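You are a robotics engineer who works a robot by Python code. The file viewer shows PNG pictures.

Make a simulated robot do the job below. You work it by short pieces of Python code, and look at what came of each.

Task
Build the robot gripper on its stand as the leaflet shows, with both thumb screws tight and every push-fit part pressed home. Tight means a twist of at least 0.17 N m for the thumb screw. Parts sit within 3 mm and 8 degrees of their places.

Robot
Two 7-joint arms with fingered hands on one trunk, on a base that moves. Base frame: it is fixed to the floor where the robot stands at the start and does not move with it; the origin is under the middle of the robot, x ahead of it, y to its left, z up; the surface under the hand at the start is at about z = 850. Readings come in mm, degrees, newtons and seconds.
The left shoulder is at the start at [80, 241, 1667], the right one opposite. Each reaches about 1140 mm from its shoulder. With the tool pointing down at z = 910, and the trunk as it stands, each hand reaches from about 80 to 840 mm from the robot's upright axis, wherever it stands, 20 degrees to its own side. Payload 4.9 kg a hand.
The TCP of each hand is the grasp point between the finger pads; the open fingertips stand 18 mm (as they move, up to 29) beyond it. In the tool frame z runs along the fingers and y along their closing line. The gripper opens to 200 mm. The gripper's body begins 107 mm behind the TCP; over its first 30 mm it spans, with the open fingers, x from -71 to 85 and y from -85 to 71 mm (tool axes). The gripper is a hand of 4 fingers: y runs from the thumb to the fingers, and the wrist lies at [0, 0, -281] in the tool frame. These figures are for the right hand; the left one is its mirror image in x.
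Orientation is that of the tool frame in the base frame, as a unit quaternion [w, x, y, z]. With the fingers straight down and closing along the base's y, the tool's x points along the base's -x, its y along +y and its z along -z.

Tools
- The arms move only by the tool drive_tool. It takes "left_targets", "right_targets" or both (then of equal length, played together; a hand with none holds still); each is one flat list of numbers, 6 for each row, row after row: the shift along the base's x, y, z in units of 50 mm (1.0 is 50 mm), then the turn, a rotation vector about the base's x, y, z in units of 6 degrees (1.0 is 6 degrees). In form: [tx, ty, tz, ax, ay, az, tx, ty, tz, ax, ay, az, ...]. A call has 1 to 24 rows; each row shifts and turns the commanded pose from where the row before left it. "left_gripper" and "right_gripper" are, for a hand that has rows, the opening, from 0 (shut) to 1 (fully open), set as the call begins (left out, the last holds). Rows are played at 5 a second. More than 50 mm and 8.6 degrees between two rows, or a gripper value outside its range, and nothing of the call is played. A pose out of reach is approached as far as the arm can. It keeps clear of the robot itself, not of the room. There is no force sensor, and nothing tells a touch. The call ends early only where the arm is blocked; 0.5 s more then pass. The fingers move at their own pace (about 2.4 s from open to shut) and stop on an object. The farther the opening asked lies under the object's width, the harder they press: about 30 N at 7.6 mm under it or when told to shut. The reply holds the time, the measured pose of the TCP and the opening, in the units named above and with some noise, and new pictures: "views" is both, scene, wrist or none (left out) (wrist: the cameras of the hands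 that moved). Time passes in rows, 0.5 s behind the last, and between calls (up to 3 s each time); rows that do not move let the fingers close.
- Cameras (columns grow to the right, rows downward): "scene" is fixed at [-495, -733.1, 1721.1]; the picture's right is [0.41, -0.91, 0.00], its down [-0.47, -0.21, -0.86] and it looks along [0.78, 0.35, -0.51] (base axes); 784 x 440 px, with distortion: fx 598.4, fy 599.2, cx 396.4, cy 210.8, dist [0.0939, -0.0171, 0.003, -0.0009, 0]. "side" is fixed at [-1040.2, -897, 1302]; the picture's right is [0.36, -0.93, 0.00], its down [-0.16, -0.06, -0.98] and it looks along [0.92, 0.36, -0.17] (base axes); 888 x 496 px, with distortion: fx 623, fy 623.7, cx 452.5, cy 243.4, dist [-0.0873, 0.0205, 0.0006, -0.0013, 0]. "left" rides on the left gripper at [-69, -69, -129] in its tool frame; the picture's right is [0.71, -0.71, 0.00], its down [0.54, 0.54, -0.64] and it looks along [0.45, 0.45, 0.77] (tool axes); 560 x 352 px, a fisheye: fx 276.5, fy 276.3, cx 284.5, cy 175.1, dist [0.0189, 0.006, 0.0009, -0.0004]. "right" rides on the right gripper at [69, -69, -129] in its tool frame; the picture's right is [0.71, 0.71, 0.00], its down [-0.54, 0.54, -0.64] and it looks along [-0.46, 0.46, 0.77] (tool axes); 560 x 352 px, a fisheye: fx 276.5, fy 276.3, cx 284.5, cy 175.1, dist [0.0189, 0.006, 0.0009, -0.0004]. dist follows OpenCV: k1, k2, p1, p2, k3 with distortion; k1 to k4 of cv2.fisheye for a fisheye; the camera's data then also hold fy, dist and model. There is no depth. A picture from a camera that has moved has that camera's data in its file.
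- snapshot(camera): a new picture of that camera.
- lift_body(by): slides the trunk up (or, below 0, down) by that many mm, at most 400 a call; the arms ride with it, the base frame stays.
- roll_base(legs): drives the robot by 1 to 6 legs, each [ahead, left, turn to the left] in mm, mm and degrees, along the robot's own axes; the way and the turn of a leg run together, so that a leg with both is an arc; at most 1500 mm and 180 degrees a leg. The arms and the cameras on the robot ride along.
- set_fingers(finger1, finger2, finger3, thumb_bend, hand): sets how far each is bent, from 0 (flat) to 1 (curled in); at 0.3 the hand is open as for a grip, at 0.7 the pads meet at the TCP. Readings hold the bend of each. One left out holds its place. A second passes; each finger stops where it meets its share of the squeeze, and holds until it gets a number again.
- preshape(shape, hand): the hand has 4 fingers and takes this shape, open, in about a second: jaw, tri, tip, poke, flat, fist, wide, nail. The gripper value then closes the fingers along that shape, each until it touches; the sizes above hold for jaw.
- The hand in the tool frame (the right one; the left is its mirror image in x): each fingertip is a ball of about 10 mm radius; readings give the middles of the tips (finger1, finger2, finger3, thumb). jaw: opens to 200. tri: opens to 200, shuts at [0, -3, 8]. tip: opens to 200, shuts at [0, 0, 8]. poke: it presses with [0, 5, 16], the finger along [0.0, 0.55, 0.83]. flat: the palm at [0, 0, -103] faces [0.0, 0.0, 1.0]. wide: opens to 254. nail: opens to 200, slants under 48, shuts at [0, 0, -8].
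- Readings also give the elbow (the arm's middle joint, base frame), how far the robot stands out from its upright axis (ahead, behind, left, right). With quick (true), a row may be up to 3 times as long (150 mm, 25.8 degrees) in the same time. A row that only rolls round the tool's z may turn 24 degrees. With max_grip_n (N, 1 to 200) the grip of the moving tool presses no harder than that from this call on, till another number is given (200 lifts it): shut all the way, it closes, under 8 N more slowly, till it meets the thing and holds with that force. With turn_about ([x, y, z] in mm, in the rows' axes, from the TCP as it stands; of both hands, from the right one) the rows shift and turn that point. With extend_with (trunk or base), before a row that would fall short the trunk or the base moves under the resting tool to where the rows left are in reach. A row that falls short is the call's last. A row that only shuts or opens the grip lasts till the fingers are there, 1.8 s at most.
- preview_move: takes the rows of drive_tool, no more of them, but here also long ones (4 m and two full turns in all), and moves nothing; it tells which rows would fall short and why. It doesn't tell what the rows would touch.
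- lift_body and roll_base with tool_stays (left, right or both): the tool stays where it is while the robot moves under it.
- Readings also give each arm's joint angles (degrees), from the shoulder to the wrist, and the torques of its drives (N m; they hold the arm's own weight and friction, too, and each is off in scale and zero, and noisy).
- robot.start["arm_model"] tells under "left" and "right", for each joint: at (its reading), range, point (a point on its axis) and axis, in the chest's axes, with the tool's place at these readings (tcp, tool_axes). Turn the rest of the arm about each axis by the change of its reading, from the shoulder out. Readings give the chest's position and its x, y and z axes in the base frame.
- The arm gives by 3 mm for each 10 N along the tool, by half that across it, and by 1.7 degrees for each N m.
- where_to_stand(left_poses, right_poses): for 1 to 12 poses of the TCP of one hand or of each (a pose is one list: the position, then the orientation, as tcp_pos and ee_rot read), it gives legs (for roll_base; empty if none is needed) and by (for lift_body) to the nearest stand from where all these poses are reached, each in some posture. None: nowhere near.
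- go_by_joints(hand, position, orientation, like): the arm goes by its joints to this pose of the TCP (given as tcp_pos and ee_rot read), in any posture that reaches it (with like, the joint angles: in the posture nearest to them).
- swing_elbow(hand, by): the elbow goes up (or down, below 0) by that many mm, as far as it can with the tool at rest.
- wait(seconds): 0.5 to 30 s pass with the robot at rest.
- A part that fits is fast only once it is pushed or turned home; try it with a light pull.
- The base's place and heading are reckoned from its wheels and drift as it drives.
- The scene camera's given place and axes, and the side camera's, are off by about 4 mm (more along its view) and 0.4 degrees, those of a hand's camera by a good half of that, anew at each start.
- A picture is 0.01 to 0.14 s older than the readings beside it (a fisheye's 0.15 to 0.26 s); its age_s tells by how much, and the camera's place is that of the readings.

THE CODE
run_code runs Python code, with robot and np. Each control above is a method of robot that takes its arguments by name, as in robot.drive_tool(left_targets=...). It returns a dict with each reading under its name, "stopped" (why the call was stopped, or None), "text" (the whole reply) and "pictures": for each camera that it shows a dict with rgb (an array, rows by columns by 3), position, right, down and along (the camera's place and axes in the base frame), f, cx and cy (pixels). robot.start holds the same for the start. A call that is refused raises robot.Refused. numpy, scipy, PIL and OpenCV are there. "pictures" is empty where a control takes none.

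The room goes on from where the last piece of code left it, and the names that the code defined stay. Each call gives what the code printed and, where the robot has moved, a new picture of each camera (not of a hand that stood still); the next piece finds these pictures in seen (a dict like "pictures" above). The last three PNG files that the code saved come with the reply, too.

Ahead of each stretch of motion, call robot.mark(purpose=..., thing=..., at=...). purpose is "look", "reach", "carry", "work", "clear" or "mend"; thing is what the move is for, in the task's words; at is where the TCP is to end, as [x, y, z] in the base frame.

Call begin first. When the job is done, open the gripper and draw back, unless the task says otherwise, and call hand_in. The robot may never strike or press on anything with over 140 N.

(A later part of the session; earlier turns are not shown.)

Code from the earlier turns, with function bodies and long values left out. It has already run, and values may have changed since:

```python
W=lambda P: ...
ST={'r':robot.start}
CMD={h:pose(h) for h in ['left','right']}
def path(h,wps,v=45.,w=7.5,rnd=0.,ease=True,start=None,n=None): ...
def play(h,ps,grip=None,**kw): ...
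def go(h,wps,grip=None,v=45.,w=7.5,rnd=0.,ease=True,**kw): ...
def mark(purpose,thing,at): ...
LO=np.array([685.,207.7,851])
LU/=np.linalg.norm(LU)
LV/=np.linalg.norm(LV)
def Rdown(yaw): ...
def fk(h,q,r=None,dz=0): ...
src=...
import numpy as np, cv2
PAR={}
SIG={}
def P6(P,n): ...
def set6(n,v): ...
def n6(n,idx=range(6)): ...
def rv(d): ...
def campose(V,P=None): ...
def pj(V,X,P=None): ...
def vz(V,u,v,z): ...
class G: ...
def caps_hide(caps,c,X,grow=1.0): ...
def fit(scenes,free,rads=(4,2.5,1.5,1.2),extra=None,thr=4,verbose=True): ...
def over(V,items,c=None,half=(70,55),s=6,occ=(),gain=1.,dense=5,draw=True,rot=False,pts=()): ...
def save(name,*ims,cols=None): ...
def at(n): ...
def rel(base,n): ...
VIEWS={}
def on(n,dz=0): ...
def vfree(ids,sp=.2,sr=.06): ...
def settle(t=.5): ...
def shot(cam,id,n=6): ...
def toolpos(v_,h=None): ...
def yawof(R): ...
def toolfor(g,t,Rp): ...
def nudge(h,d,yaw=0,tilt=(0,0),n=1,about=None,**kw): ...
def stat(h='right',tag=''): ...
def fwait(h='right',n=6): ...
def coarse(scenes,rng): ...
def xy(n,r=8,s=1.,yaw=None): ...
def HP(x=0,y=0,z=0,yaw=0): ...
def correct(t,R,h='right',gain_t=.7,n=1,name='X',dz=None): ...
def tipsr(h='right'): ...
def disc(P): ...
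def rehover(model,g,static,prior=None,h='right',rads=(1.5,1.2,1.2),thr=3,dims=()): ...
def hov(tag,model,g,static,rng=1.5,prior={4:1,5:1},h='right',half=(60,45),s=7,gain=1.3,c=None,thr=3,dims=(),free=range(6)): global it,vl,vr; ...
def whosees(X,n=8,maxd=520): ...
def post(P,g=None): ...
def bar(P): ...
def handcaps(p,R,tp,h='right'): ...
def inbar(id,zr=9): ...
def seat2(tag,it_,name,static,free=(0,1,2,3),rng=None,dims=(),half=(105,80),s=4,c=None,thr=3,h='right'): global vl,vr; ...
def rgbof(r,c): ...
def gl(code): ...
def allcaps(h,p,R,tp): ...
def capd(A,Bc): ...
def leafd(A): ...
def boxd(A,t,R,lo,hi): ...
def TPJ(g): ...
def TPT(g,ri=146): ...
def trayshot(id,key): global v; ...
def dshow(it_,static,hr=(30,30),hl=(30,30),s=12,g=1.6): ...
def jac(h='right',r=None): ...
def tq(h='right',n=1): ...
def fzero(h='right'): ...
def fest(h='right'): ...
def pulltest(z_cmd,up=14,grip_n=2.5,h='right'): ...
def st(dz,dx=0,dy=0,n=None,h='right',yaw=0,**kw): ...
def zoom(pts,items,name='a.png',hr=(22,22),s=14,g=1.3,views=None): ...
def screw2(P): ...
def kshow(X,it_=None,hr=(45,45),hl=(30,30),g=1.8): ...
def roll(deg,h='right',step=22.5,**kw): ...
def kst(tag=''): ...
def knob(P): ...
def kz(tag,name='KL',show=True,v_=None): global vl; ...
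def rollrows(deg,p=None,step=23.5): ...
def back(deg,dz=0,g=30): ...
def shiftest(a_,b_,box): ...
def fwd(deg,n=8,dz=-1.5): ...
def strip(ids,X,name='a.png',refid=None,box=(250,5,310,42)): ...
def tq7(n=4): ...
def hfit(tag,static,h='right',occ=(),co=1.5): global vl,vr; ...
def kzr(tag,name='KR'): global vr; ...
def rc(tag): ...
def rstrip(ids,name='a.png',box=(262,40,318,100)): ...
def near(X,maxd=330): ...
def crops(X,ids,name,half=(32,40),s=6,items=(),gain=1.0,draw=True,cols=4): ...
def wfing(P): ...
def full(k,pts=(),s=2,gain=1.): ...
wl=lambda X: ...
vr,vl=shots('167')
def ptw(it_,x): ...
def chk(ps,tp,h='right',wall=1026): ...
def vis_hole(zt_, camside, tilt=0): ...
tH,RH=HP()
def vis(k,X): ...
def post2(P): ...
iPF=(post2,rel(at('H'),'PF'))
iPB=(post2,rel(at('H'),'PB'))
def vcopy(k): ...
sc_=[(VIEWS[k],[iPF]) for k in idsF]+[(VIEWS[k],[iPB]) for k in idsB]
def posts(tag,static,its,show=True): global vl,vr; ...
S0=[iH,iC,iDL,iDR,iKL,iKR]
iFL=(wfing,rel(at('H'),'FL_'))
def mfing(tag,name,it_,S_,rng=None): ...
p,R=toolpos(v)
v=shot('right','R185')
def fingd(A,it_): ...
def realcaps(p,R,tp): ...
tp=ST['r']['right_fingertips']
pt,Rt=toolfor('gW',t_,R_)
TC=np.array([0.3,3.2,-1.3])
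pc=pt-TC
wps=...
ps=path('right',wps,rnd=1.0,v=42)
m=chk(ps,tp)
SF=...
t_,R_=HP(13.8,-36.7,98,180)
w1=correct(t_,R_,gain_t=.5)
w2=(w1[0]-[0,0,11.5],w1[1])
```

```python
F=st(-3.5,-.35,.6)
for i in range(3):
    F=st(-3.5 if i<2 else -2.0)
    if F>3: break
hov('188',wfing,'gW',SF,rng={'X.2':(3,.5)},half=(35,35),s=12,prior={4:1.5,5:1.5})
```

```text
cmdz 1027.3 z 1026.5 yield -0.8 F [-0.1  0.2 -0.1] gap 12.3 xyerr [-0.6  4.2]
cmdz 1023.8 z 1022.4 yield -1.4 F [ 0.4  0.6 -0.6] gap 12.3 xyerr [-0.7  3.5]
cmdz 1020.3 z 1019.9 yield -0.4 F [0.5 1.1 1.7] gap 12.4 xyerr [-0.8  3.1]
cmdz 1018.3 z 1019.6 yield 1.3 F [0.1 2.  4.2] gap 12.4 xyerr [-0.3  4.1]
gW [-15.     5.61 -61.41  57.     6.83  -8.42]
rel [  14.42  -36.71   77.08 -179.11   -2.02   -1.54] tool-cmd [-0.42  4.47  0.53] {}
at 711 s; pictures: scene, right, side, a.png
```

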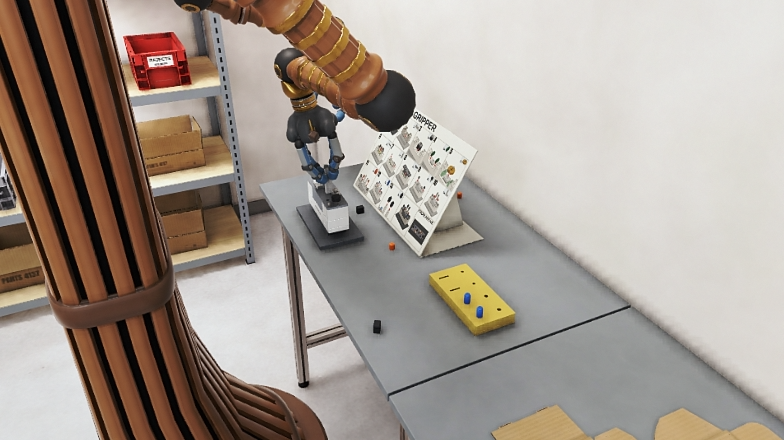

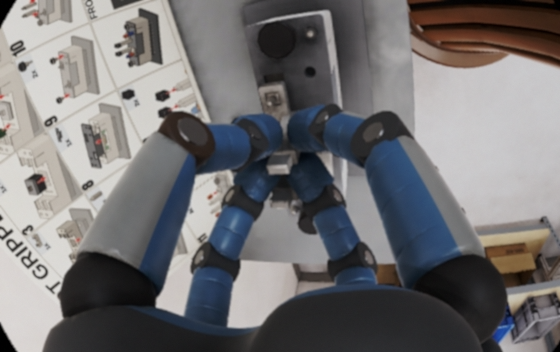

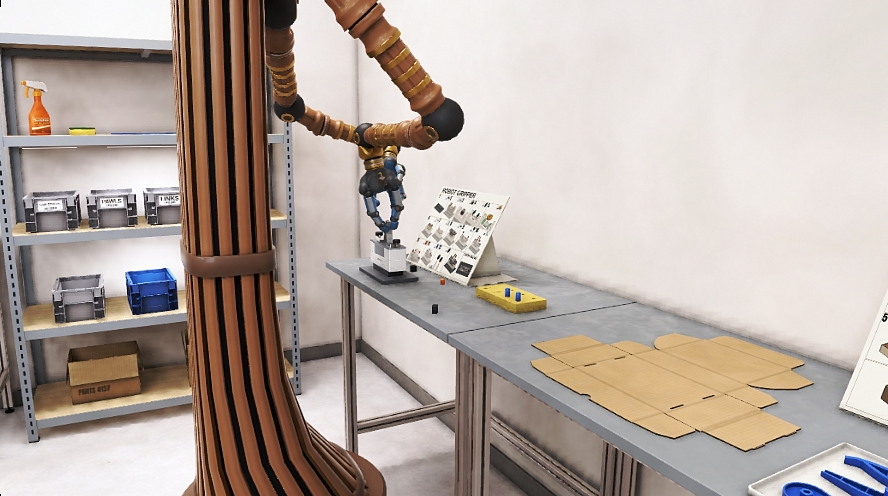

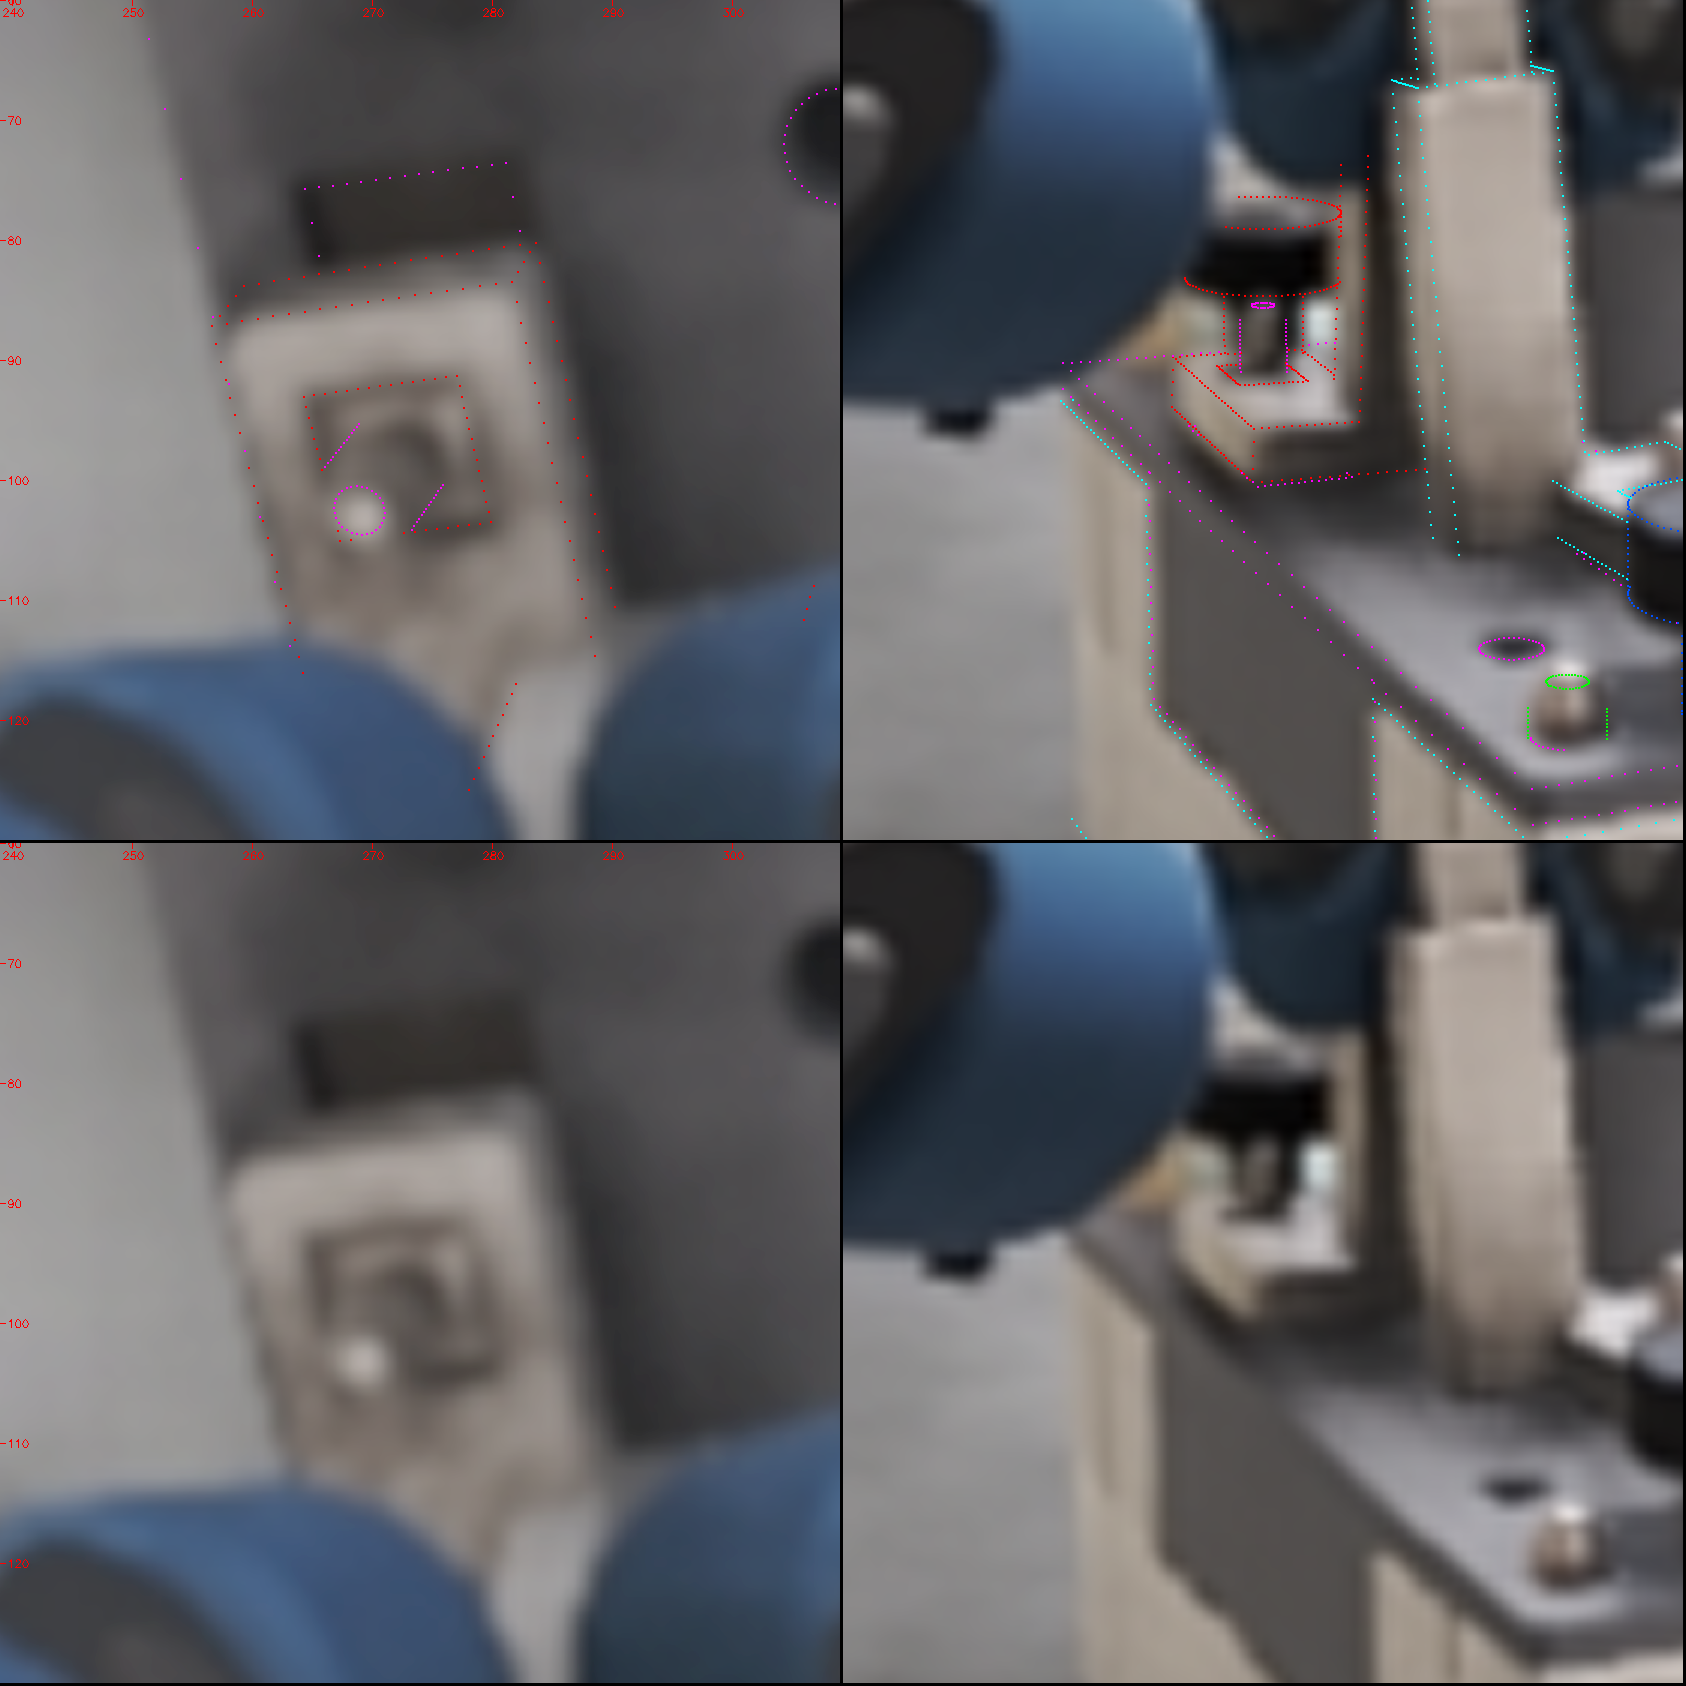

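```python
c_=CMD['right'][0];mark('clear','white finger',c_+[0,0,48])
nudge('right',[0,-.5,1.5],n=2,grip=25/200);fwait();tipsr()
go('right',[(c_+[0,-1.5,20],None),(c_+[0,-3,50],None)],v=14);settle()
set6('FR_',[13.2,-36.7,77.8,180,-3.5,-3.5]);iFR=(wfing,rel(at('H'),'FR_'))
for i in(4,5): SIG['FR_.%d'%i]=(-2,6.)
posts('189',S0,[iFL,iFR])
for nm,it_,ot in[('FL_',iFL,iFR),('FR_',iFR,iFL)]:
    coarse([(vr,[it_],S0+[ot]),(vl,[it_],S0+[ot])],{nm+'.4':(3,.75),nm+'.5':(3,.75)})
    fit([(vr,[it_],S0+[ot]),(vl,[it_],S0+[ot])],n6(nm),rads=(2,1.5,1.2),thr=2.5,verbose=False);print(nm,P6(PAR,nm))
def show2(its,X,hr=(60,60),hl=(45,45),sr=7,sl=9,name='a.png',g=1.3):
    X=np.array(X,float)[None];a_=dict(c=pj(vr,X)[0],half=hr,s=sr,gain=g);b_=dict(c=pj(vl,X)[0],half=hl,s=sl,rot=True)
    save(name,over(vr,its,**a_),over(vl,its,**b_),over(vr,its,draw=False,**a_),over(vl,its,draw=False,**b_),cols=2)
show2([iFL,iFR,iPF,iPB]+S0,HP(0,0,105)[0])
```

```text
[[23.8, 0.1, 7.8], [0.7, 21.5, 8.3], [-22.1, 0.3, 8.5], [-0.2, -22.2, 7.2]] [0.65, 0.65, 0.65, 0.65] 25.7
FL_ [-13.27  36.64  79.     1.16   6.13   2.63]
FR_ [ 13.77 -36.93  78.48 178.96  -7.2   -0.94]
at 715 s; pictures: scene, right, side, a.png
```

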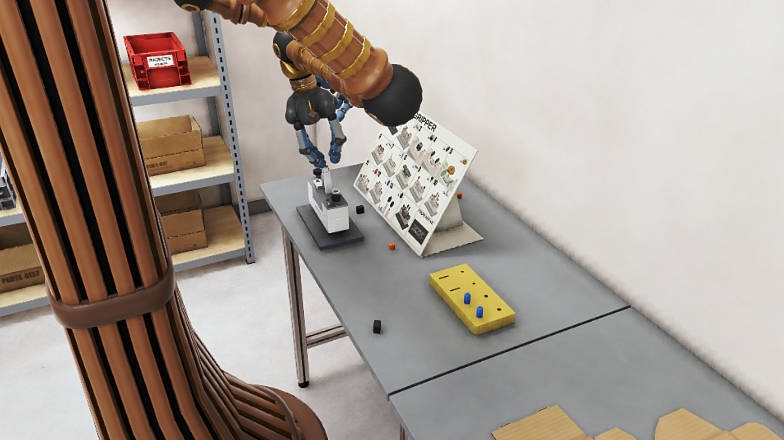

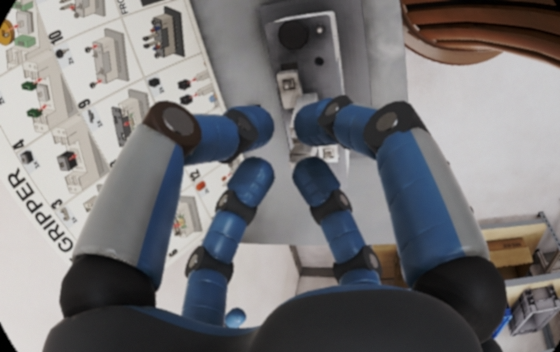

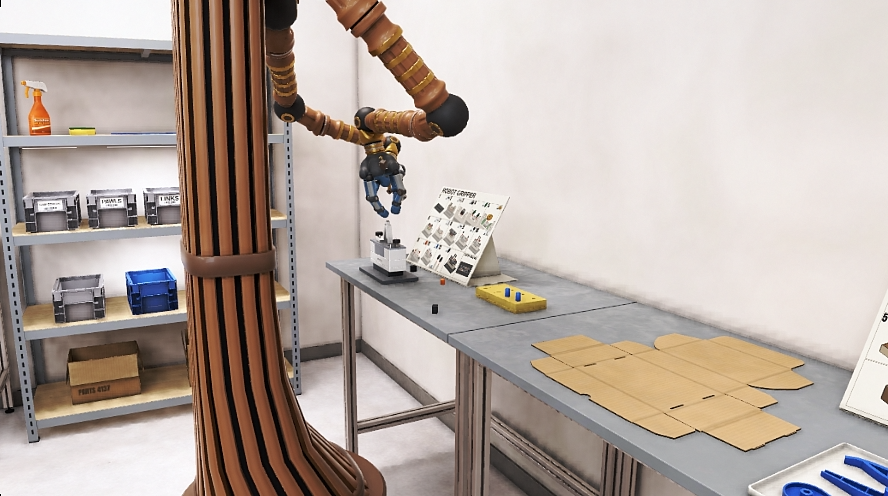

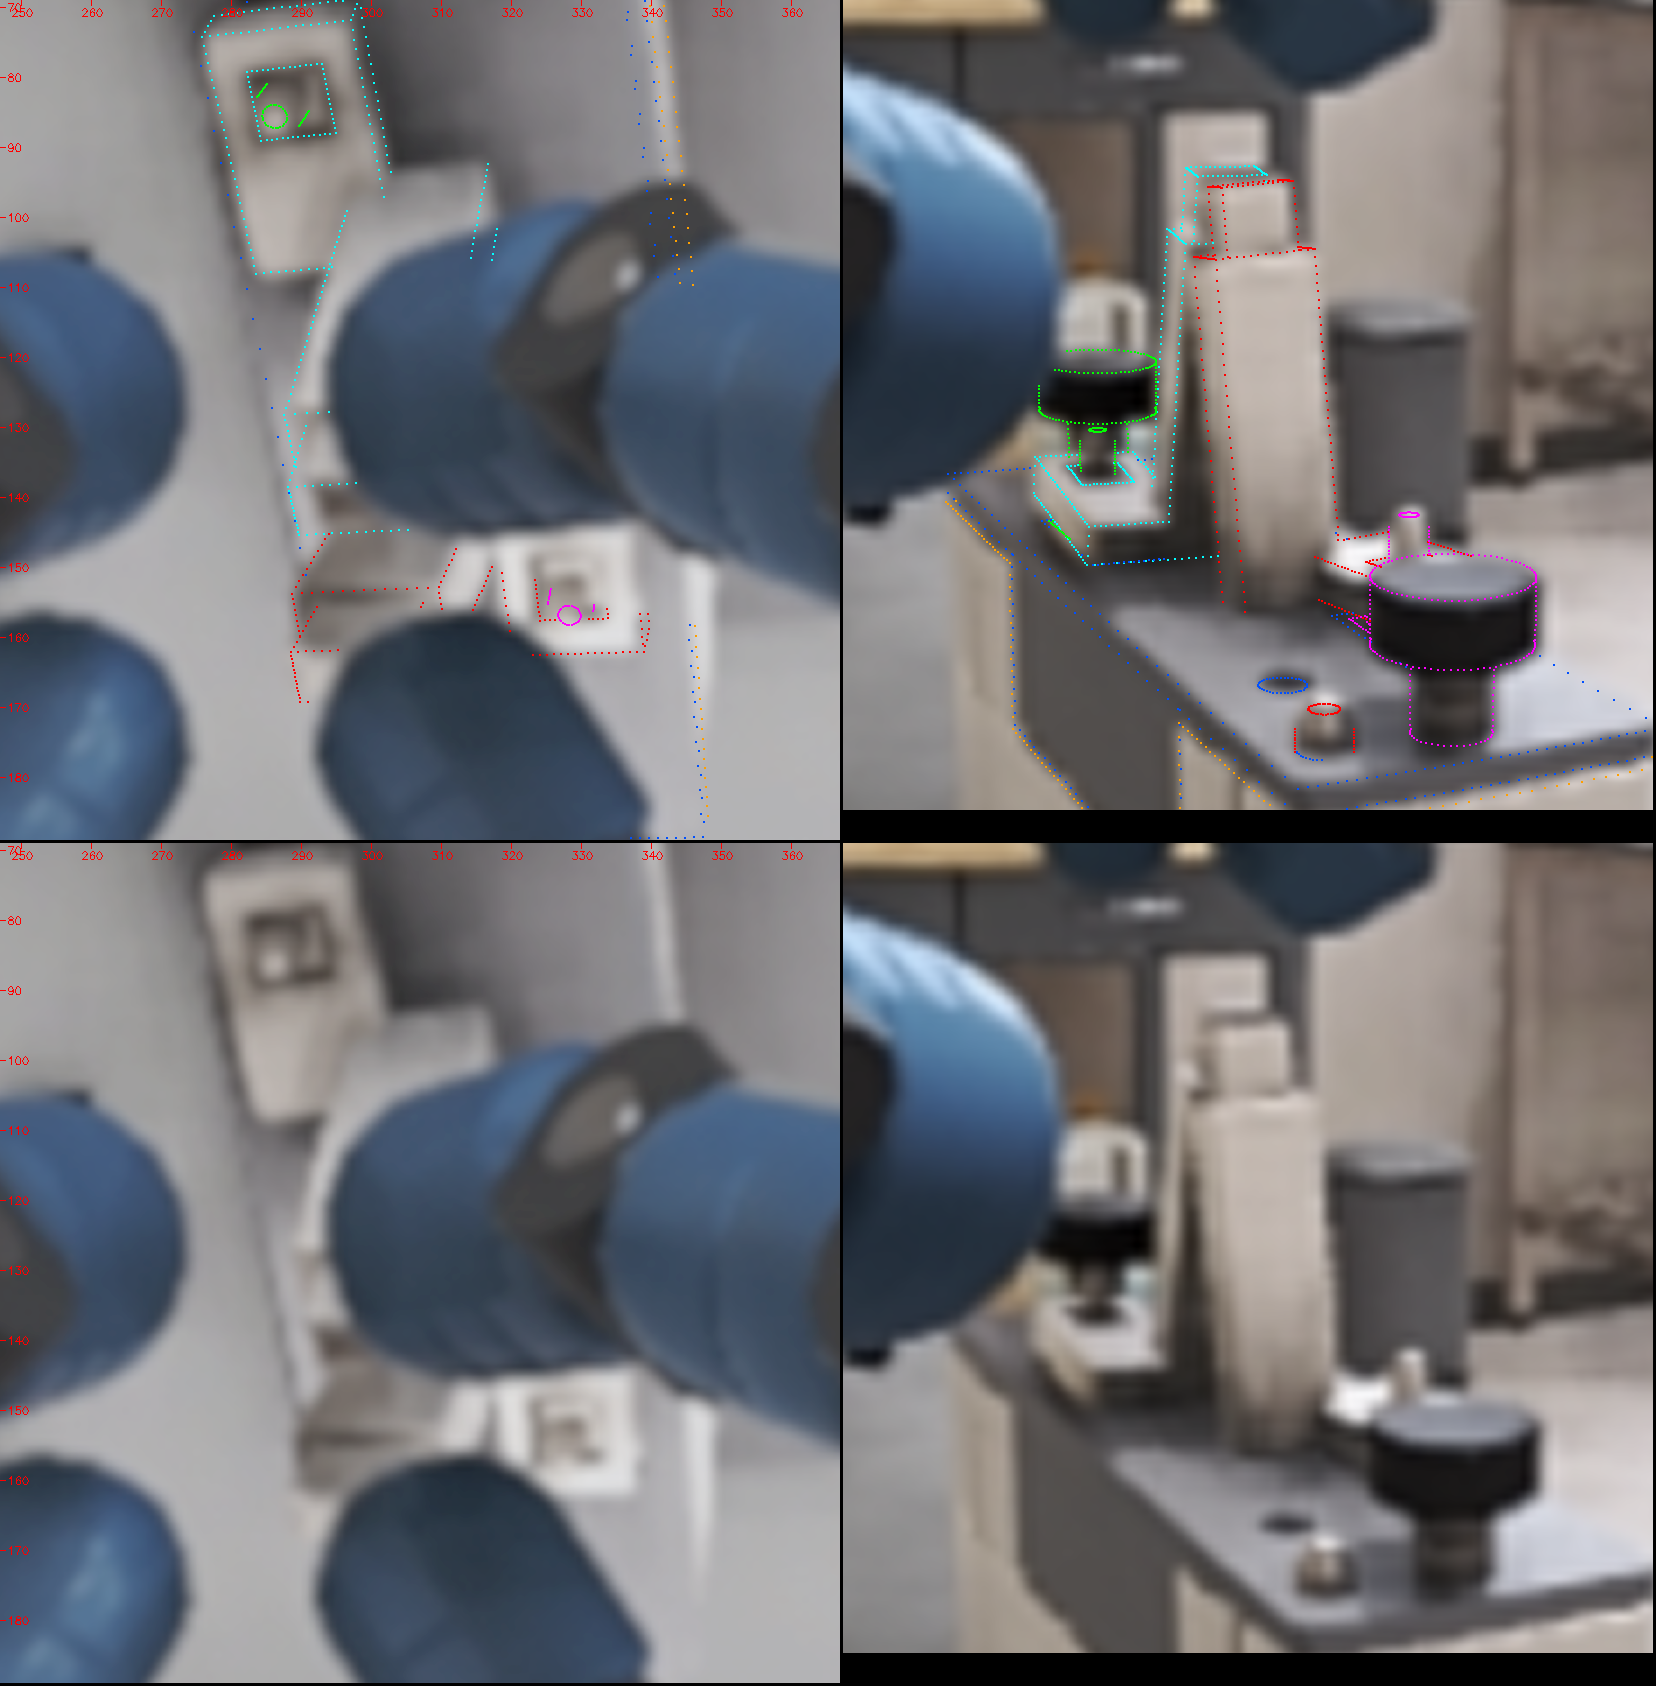

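```python
def visible(X,maxd=330):
    X=np.atleast_2d(np.array(X,float));o=[]
    for d,k in near(X,maxd):
        v_=VIEWS[k]
        if not caps_hide(v_['caps'],campose(v_)[0],X).any() and (v_['cam']!='right' or (pj(v_,X)[:,1]<280).all()): o.append((d,k))
    return o
a1=visible([[641,271,858]],300);a2=visible([[934,436,858]],400);print(a1,a2)
crops([641,271,858],[k for d,k in a1][:15],'a.png',half=(20,20),s=9,cols=5);crops([934,436,858],[k for d,k in a2][:15],'b.png',half=(20,20),s=9,cols=5,gain=1.4)
```

```text
[(218, 'R90'), (218, 'R91'), (219, 'R87'), (220, 'R94'), (221, 'R950'), (222, 'R951'), (224, 'R952'), (228, 'R20'), (288, 'R48'), (288, 'R49'), (288, 'R50')] [(141, 'R74'), (144, 'R78'), (154, 'R77'), (162, 'R79'), (162, 'R80'), (175, 'R76'), (325, 'R183'), (325, 'R184'), (352, 'R182'), (373, 'R185')]
at 715 s; pictures: a.png, b.png
```

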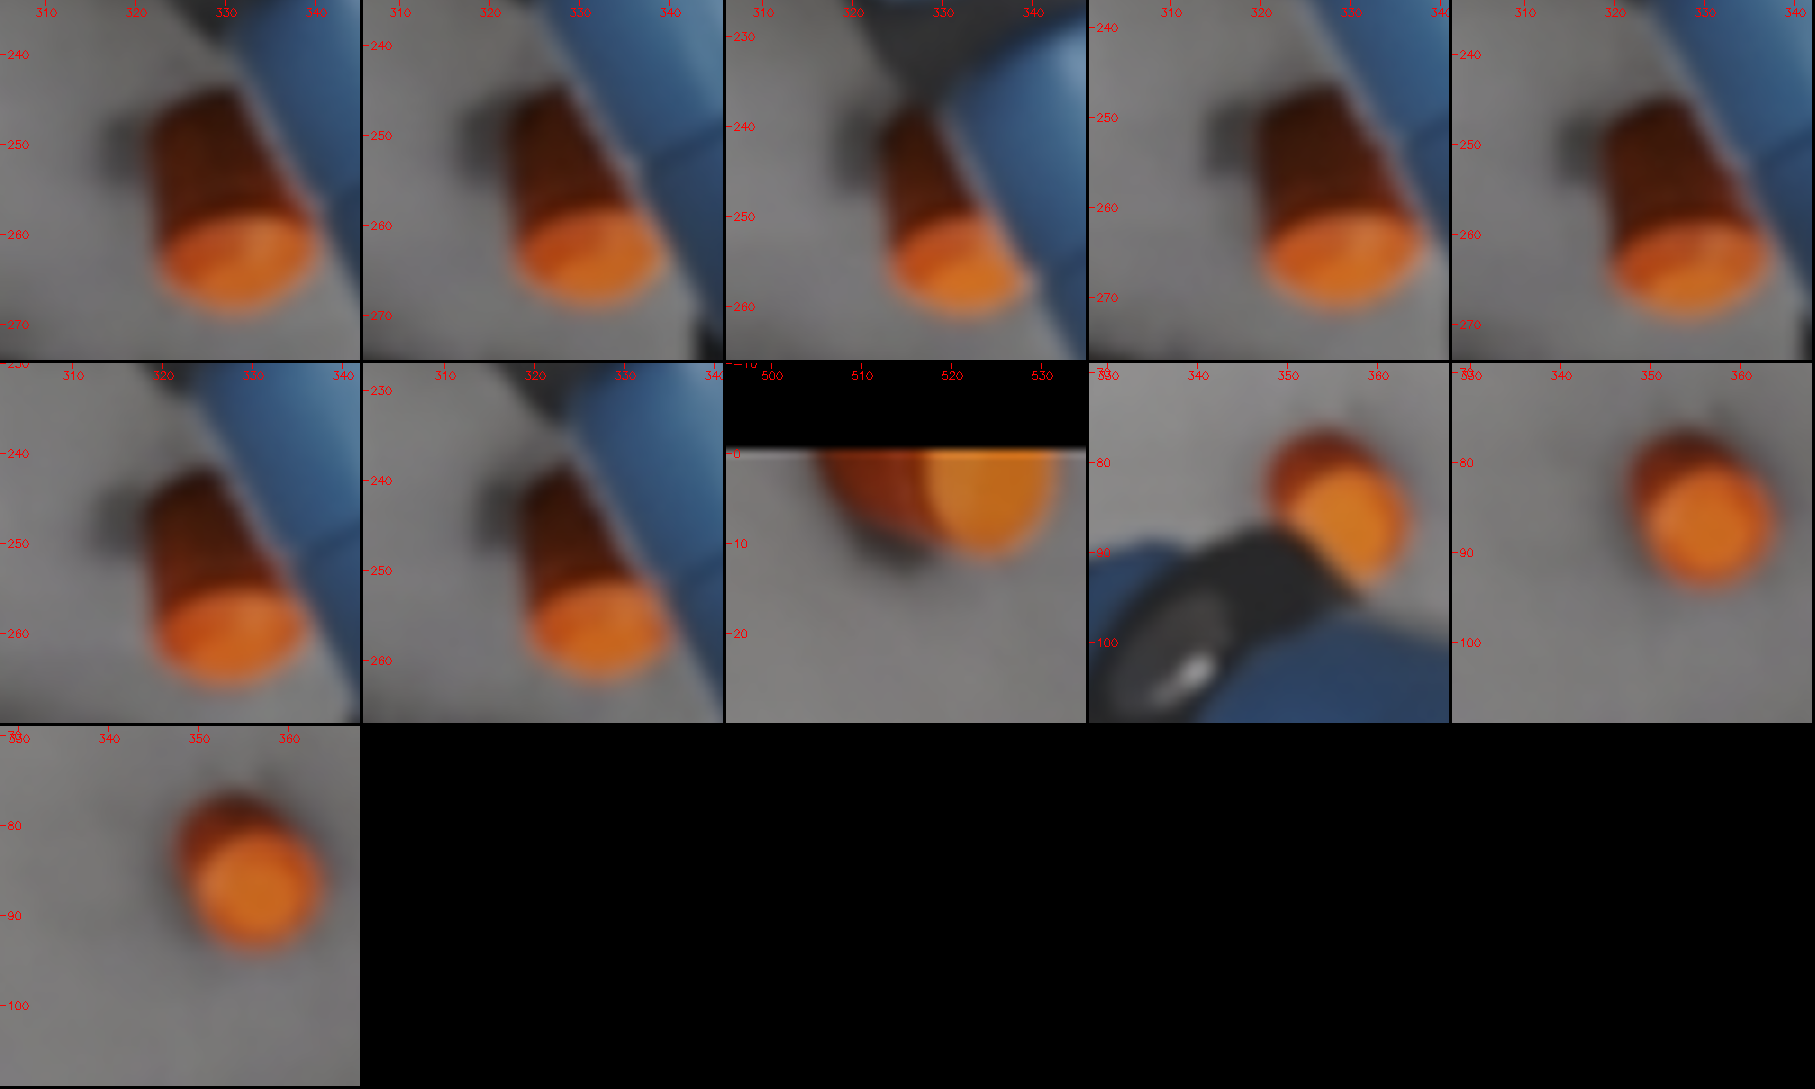

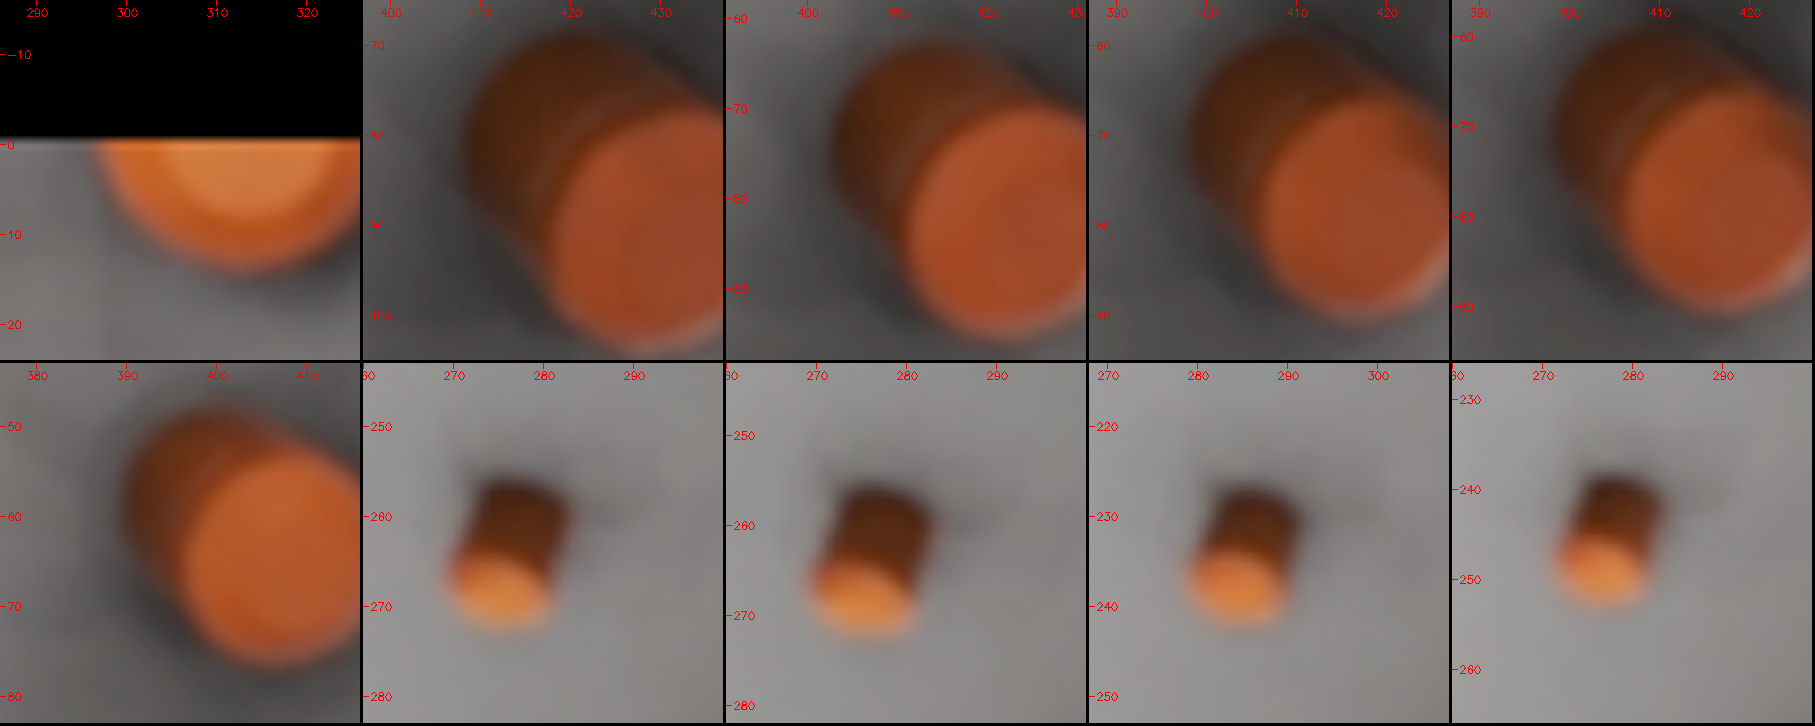

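```python
PAR.update(or_=6.5,oh=13.,oc=1.8,or2=4.)
def ocap(P):  # origin: underside
    g=G();g.cylinder(0,0,0,P['oh'],P['or_'],14,True,True,3);g.circ(0,0,P['oh']+P['oc'],P['or2'],8);return g
x1=vz(VIEWS['R49'],356.3,87.2,865);x2=vz(VIEWS['R77'],423.5,83,865);print(x1,x2)
set6('O1',[*x1[:2],0,0,0,0]);set6('O2',[*x2[:2],0,0,0,0]);iO1=(ocap,on('O1'));iO2=(ocap,on('O2'))
k1=['R90','R94','R950','R951','R49','R50'];k2=['R78','R77','R79','R76','R183','R182','R185']
for k in k1: coarse([(VIEWS[k],[iO1])],{'v_%s.0'%k:(2.5,.5),'v_%s.1'%k:(2.5,.5)})
for k in k2: coarse([(VIEWS[k],[iO2])],{'v_%s.0'%k:(2.5,.5),'v_%s.1'%k:(2.5,.5)})
sc_=[(VIEWS[k],[iO1]) for k in k1]+[(VIEWS[k],[iO2]) for k in k2]
fit(sc_,vfree(k1+k2,1.5,.1)+n6('O1',(0,1))+n6('O2',(0,1))+['or_','oh','oc','or2'],rads=(2.5,1.8,1.3),thr=2,verbose=False)
print(P6(PAR,'O1'),P6(PAR,'O2'),[round(PAR[d],2) for d in['or_','oh','oc','or2']])
crops(ptw(iO1,[0,0,7]),k1,'a.png',half=(20,20),s=8,cols=6,items=[iO1]);crops(ptw(iO2,[0,0,7]),k2,'b.png',half=(24,24),s=8,cols=4,gain=1.4,items=[iO2])
```

```text
[641.59 278.86 865.  ] [936.95 439.26 865.  ]
Traceback (most recent call last):
  File "code294", line 7, in <module>
    for k in k1: coarse([(VIEWS[k],[iO1])],{'v_%s.0'%k:(2.5,.5),'v_%s.1'%k:(2.5,.5)})
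                 ~~~~~~^^^^^^^^^^^^^^^^^^^^^^^^^^^^^^^^^^^^^^^^^^^^^^^^^^^^^^^^^^^^^^
TypeError: visible() takes from 1 to 2 positional arguments but 3 were given
at 715 s; pictures: none, as the robot has not moved
```

```python
seenby=visible
print(over.__code__.co_filename,coarse.__code__.co_filename,fit.__code__.co_filename)
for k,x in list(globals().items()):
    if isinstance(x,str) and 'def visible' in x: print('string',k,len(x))
import linecache,gc,types
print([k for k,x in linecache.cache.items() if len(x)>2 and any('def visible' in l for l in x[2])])
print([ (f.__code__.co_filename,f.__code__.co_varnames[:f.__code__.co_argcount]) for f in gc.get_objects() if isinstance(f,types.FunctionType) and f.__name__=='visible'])
import os
if os.path.exists(over.__code__.co_filename): print('file exists')
print(os.listdir('.'))
```

```text
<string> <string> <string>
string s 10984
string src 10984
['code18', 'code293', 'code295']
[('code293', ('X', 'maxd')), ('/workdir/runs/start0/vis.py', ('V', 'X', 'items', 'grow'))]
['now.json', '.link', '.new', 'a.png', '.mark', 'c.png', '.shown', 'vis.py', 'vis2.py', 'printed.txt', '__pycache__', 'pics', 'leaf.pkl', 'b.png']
at 715 s; pictures: none, as the robot has not moved
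```

```python
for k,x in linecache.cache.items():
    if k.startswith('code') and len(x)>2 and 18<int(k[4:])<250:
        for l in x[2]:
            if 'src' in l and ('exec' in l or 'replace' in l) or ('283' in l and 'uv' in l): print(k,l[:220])
i0=src.index('def visible');i1=src.index('def search');exec(src[i0:i1],globals())
for k in k1: coarse([(VIEWS[k],[iO1])],{'v_%s.0'%k:(2.5,.5),'v_%s.1'%k:(2.5,.5)})
for k in k2: coarse([(VIEWS[k],[iO2])],{'v_%s.0'%k:(2.5,.5),'v_%s.1'%k:(2.5,.5)})
sc_=[(VIEWS[k],[iO1]) for k in k1]+[(VIEWS[k],[iO2]) for k in k2]
fit(sc_,vfree(k1+k2,1.5,.1)+n6('O1',(0,1))+n6('O2',(0,1))+['or_','oh','oc','or2'],rads=(2.5,1.8,1.3),thr=2,verbose=False)
print(P6(PAR,'O1'),P6(PAR,'O2'),[round(PAR[d],2) for d in['or_','oh','oc','or2']])
crops(ptw(iO1,[0,0,7]),k1,'a.png',half=(20,20),s=8,cols=6,items=[iO1]);crops(ptw(iO2,[0,0,7]),k2,'b.png',half=(24,24),s=8,cols=4,gain=1.4,items=[iO2])
```

```text
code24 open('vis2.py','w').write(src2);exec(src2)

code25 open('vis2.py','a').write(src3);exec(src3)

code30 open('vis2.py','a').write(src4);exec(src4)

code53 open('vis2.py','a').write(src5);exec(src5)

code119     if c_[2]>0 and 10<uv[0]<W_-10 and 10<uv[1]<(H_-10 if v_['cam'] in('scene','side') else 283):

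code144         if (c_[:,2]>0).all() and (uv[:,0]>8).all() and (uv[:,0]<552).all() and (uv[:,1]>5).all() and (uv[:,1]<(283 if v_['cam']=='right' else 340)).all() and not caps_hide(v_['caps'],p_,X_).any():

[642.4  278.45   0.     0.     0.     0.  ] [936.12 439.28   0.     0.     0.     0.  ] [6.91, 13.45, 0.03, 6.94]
at 715 s; pictures: a.png, b.png
```

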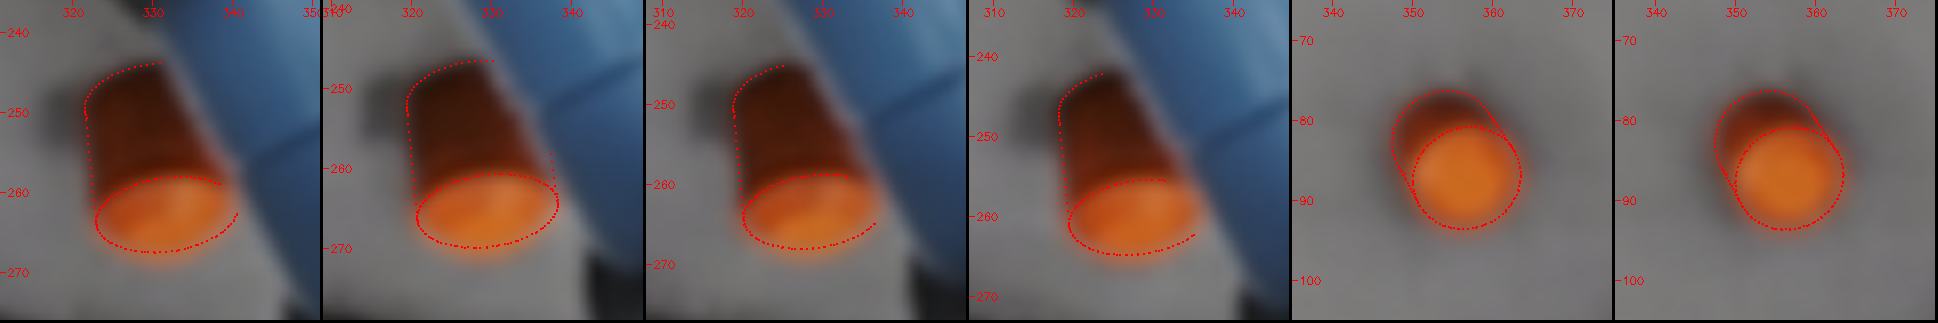

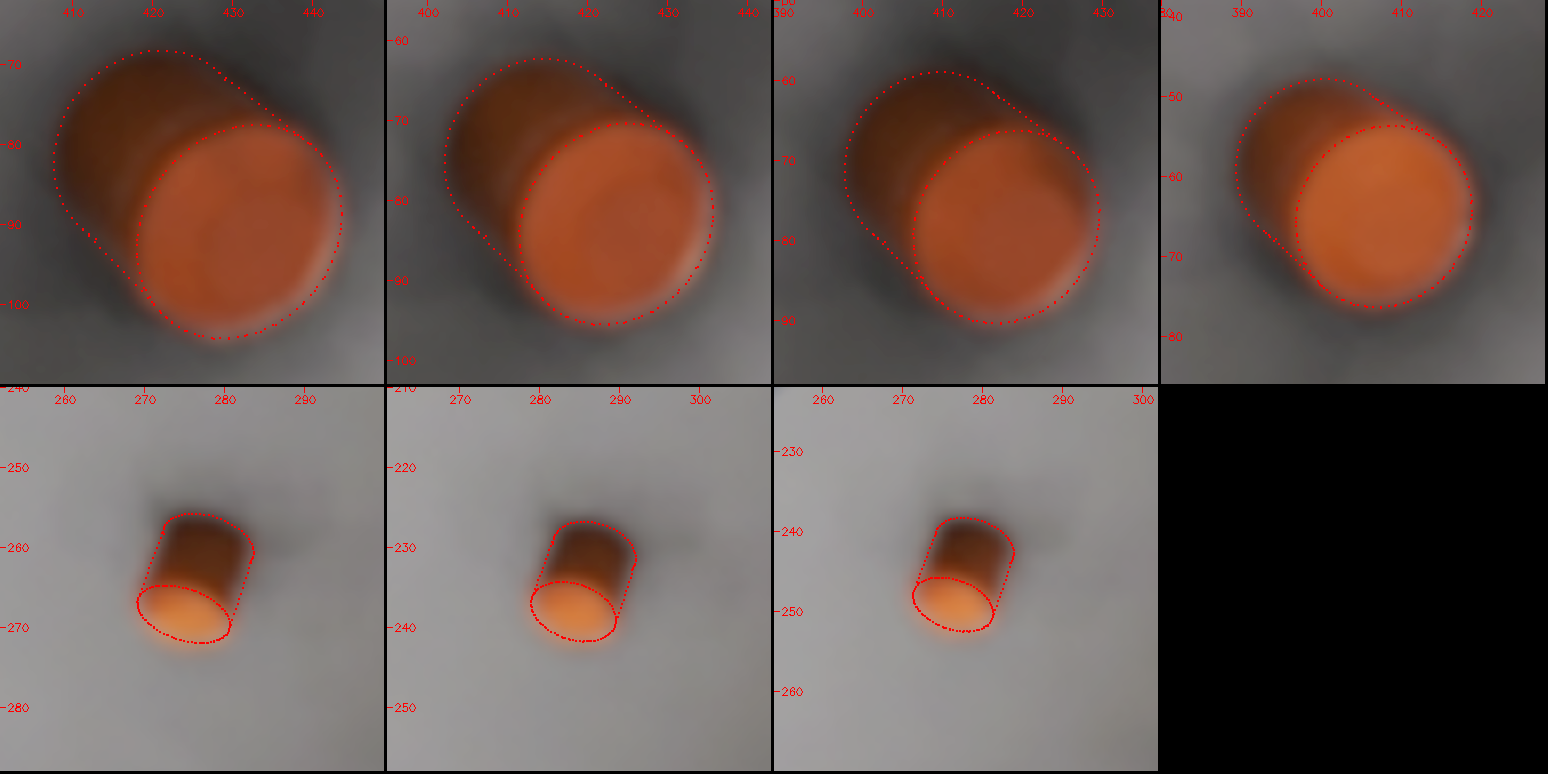

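```python
PAR.update(oc=3.,or2=3.8,or_=6.9,oh=13.4)
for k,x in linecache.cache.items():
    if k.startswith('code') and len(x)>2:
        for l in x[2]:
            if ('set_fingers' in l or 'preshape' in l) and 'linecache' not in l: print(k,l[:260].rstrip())
print({k:PAR[k] for k in ['pa','pb','pc','pp','pdz','pdr'] if k in PAR})
```

```text
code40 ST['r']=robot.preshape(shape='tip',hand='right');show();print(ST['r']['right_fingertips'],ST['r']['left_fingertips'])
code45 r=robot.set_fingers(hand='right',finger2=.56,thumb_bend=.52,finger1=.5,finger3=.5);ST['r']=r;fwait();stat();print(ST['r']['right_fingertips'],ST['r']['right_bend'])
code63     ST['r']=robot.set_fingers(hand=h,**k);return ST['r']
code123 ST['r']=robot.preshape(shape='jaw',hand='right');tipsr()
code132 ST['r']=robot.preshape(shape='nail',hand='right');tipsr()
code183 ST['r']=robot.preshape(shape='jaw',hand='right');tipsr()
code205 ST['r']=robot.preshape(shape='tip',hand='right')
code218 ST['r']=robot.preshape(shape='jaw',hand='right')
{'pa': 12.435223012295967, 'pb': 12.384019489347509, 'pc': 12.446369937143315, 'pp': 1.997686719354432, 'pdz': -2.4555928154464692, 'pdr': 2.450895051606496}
at 715 s; pictures: none, as the robot has not moved
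```

```python
for h in['right','left']: print(h,fk(h,np.array(ST['r'][h+'_joint angles']))[2][1].round(0))
v_=VIEWS['R181']
print('stand corners',[((vz(v_,*uv,z)-tH)@RH).round(0) for uv,z in[((181,13),861),((366,19),861)]])
v_=VIEWS['L167'];print([k for k in PAR if k.startswith('s') or k.startswith('S')])
def asmd(A):
    t,R=HP();m=min(boxd(A,t,R,[-28,-90,-25],[28,90,74]),boxd(A,t,R,[-62,-118,-33],[62,118,-22]))
    for y in(79,-79): m=min(m,boxd(A,t,R,[-12,y-12,74],[12,y+12,97.5]))
    return min(m,fingd(A,iFL),fingd(A,iFR))
o1=ptw(iO1,[0,0,0])
for yw in(10,15,20,25,30,35,40):
    print(yw,[(round(leafd(A)),round(asmd(A))) for A in[allcaps('right',o1+[0,0,z],Rdown(yw),TPT(g_,ri)) for z,g_,ri in[(18.5,26,146),(18.5,14,130),(18.5,14,116),(50,26,146),(80,26,146),(110,14,116)]]])
```

```text
right [ 214.   64. 1668.]
left [ 218.  545. 1666.]
stand corners [array([ -60., -106.,  -23.]), array([-60., 108., -23.])]
['sw', 'sl', 'sh', 'S.0', 'S.1', 'S.2', 'S.3', 'S.4', 'S.5', 'SH.0', 'SH.1', 'SH.2', 'SH.3', 'SH.4', 'SH.5']
10 [(0, 16), (4, 16), (4, 16), (15, 38), (29, 43), (48, 49)]
15 [(1, 12), (5, 6), (5, 6), (16, 31), (30, 31), (49, 39)]
20 [(2, 11), (6, 1), (6, -4), (17, 18), (32, 18), (50, 29)]
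25 [(4, 7), (8, 0), (8, -8), (19, 7), (33, 7), (46, 20)]
30 [(6, -5), (10, 0), (10, -8), (21, -5), (36, -5), (37, 11)]
35 [(9, -12), (11, -6), (6, -8), (24, -12), (34, -12), (27, 3)]
40 [(7, -12), (3, -12), (-2, -8), (16, -12), (24, -12), (18, -5)]
at 715 s; pictures: none, as the robot has not moved
```

```python
RO=rv([0,0,16])@rv([0,-2,0])@Rdown(0);print(RO[:,2],yawof(RO))
A=allcaps('right',o1+[-.3,0,18],RO,TPT(22));print(leafd(A),asmd(A))
mark('reach','orange cap',o1+[0,0,18])
p1=np.r_[o1[:2]+[-8,-5],1050]
ps=path('right',[(CMD['right'][0]+[15,-40,8],rv([0,-9,0])@Rdown(98)),(p1,RO)],rnd=1.,w=8.2);chk(ps,TPJ(25));print(len(ps),min(asmd(allcaps('right',*x,TPJ(25))) for x in ps))
A=allcaps('right',p1,RO,TPT(200));print(leafd(A),asmd(A))
play('right',ps)
ST['r']=robot.preshape(shape='tip',hand='right');tipsr()
ps=path('right',[(np.r_[o1[:2]+[-5,-3],975],RO)],n=9);play('right',ps,grip=22/200);tipsr()
assert ST['r']['right_finger_gap']<60
go('right',[(np.r_[o1[:2]+[-1,-3],902],RO)],v=25);settle();stat();tipsr()
v=shot('right','R190');coarse([(v,[iO1])],xy('O1',4,.5));fit([(v,[iO1])],n6('O1',(0,1)),rads=(2,1.3),thr=3,verbose=False);p,R=toolpos(v);print(P6(PAR,'O1'),'tool-cmd',p-CMD['right'][0],'cap-tool',ptw(iO1,[0,0,18])-p)
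save('a.png',over(v,[iO1],c=(283,130),half=(60,50),s=8,gain=1.2))
```

```text
[ 0.03  0.01 -1.  ] 15.999999999999996
4.856508173556065 10.81331960650754
clear leaflet 98 wall 319 other hand 176
15 19.767198343819523
30.355919635091155 57.429789525401326
[[134.9, -0.2, -3.4], [1.2, 107.5, 9.4], [-141.1, 0.2, -9.4], [-0.2, -109.7, 8.7]] [0.12, 0.31, 0.0, 0.32] 190.8
[[146.0, -0.2, -12.5], [-0.1, 40.4, 9.0], [-145.6, 0.2, -12.9], [-0.6, -51.0, 8.6]] [0.0, 0.58, 0.0, 0.54] 68.9
Traceback (most recent call last):
  File "code302", line 10, in <module>
    assert ST['r']['right_finger_gap']<60
           ^^^^^^^^^^^^^^^^^^^^^^^^^^^^^^
AssertionError
at 722 s; pictures: scene, right, side
```

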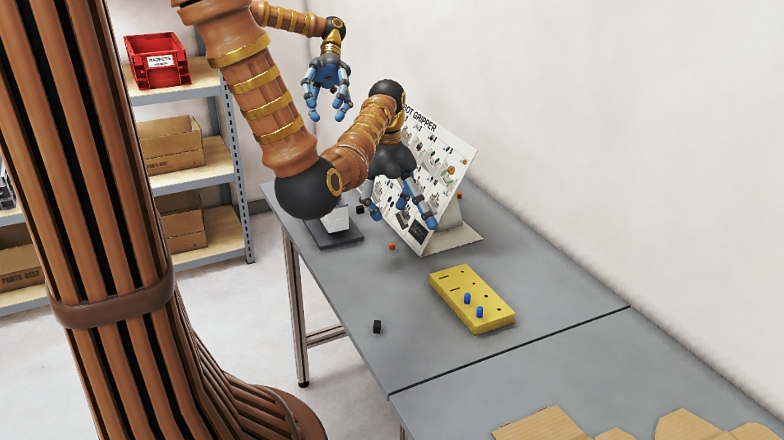

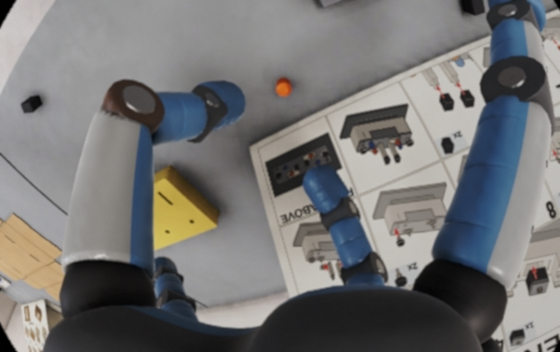

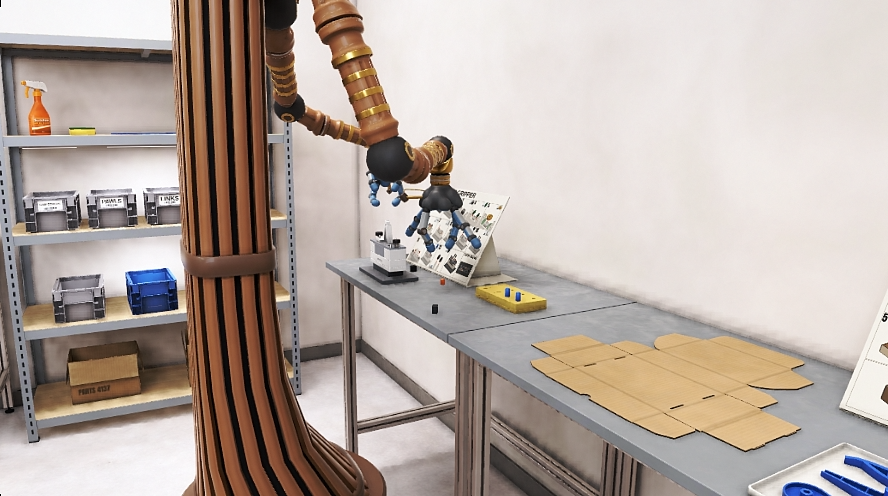

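```python
print(W(ST['r']['right_elbow']) if 'right_elbow' in ST['r'] else [k for k in ST['r'] if 'elbow' in k],ST['r']['right_joint angles'])
settle();tipsr()
if ST['r']['right_finger_gap']<45:
    go('right',[(np.r_[o1[:2]+[-1,-3],900],RO)],v=22);settle();stat();tipsr()
    v=shot('right','R190');coarse([(v,[iO1])],xy('O1',4,.5));fit([(v,[iO1])],n6('O1',(0,1)),rads=(2,1.3),thr=3,verbose=False);p,R=toolpos(v);print(P6(PAR,'O1'),'tool-cmd',p-CMD['right'][0],'cap-tool',ptw(iO1,[0,0,18])-p)
    lf=[LO+LU*u for u in range(0,300,15)]+[LO+LV*u for u in range(0,150,15)]
    save('a.png',over(v,[iO1],c=(300,140),half=(130,80),s=6,gain=1.2,pts=lf))
```

```text
[ 345.94  -30.2  1245.7 ] [48.6, 20.2, -95.6, 99.5, 19.2, -95.4, 32.9]
[[144.5, 0.0, -11.4], [0.4, 15.9, 6.0], [-144.3, 0.4, -11.1], [-0.1, -21.4, 7.0]] [0.0, 0.69, 0.0, 0.64] 24.7
 t 724.9 cmd [641.4  275.45 900.  ] err [-0.68  4.24  1.6 ] rot [-0.1  0.2  0.5] gap 22.9 tq [ 0.66 10.57  5.59  7.   -0.33 -0.14 -0.24]
[[145.0, 0.1, -13.5], [0.4, 21.3, 8.0], [-146.4, -0.4, -13.4], [-0.2, -20.6, 7.9]] [0.0, 0.66, 0.0, 0.65] 22.9
[642.44 278.23   0.     0.     0.     0.  ] tool-cmd [-0.32  3.09  0.39] cap-tool [  1.36  -0.31 -31.2 ]
at 725 s; pictures: scene, right, side, a.png
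```

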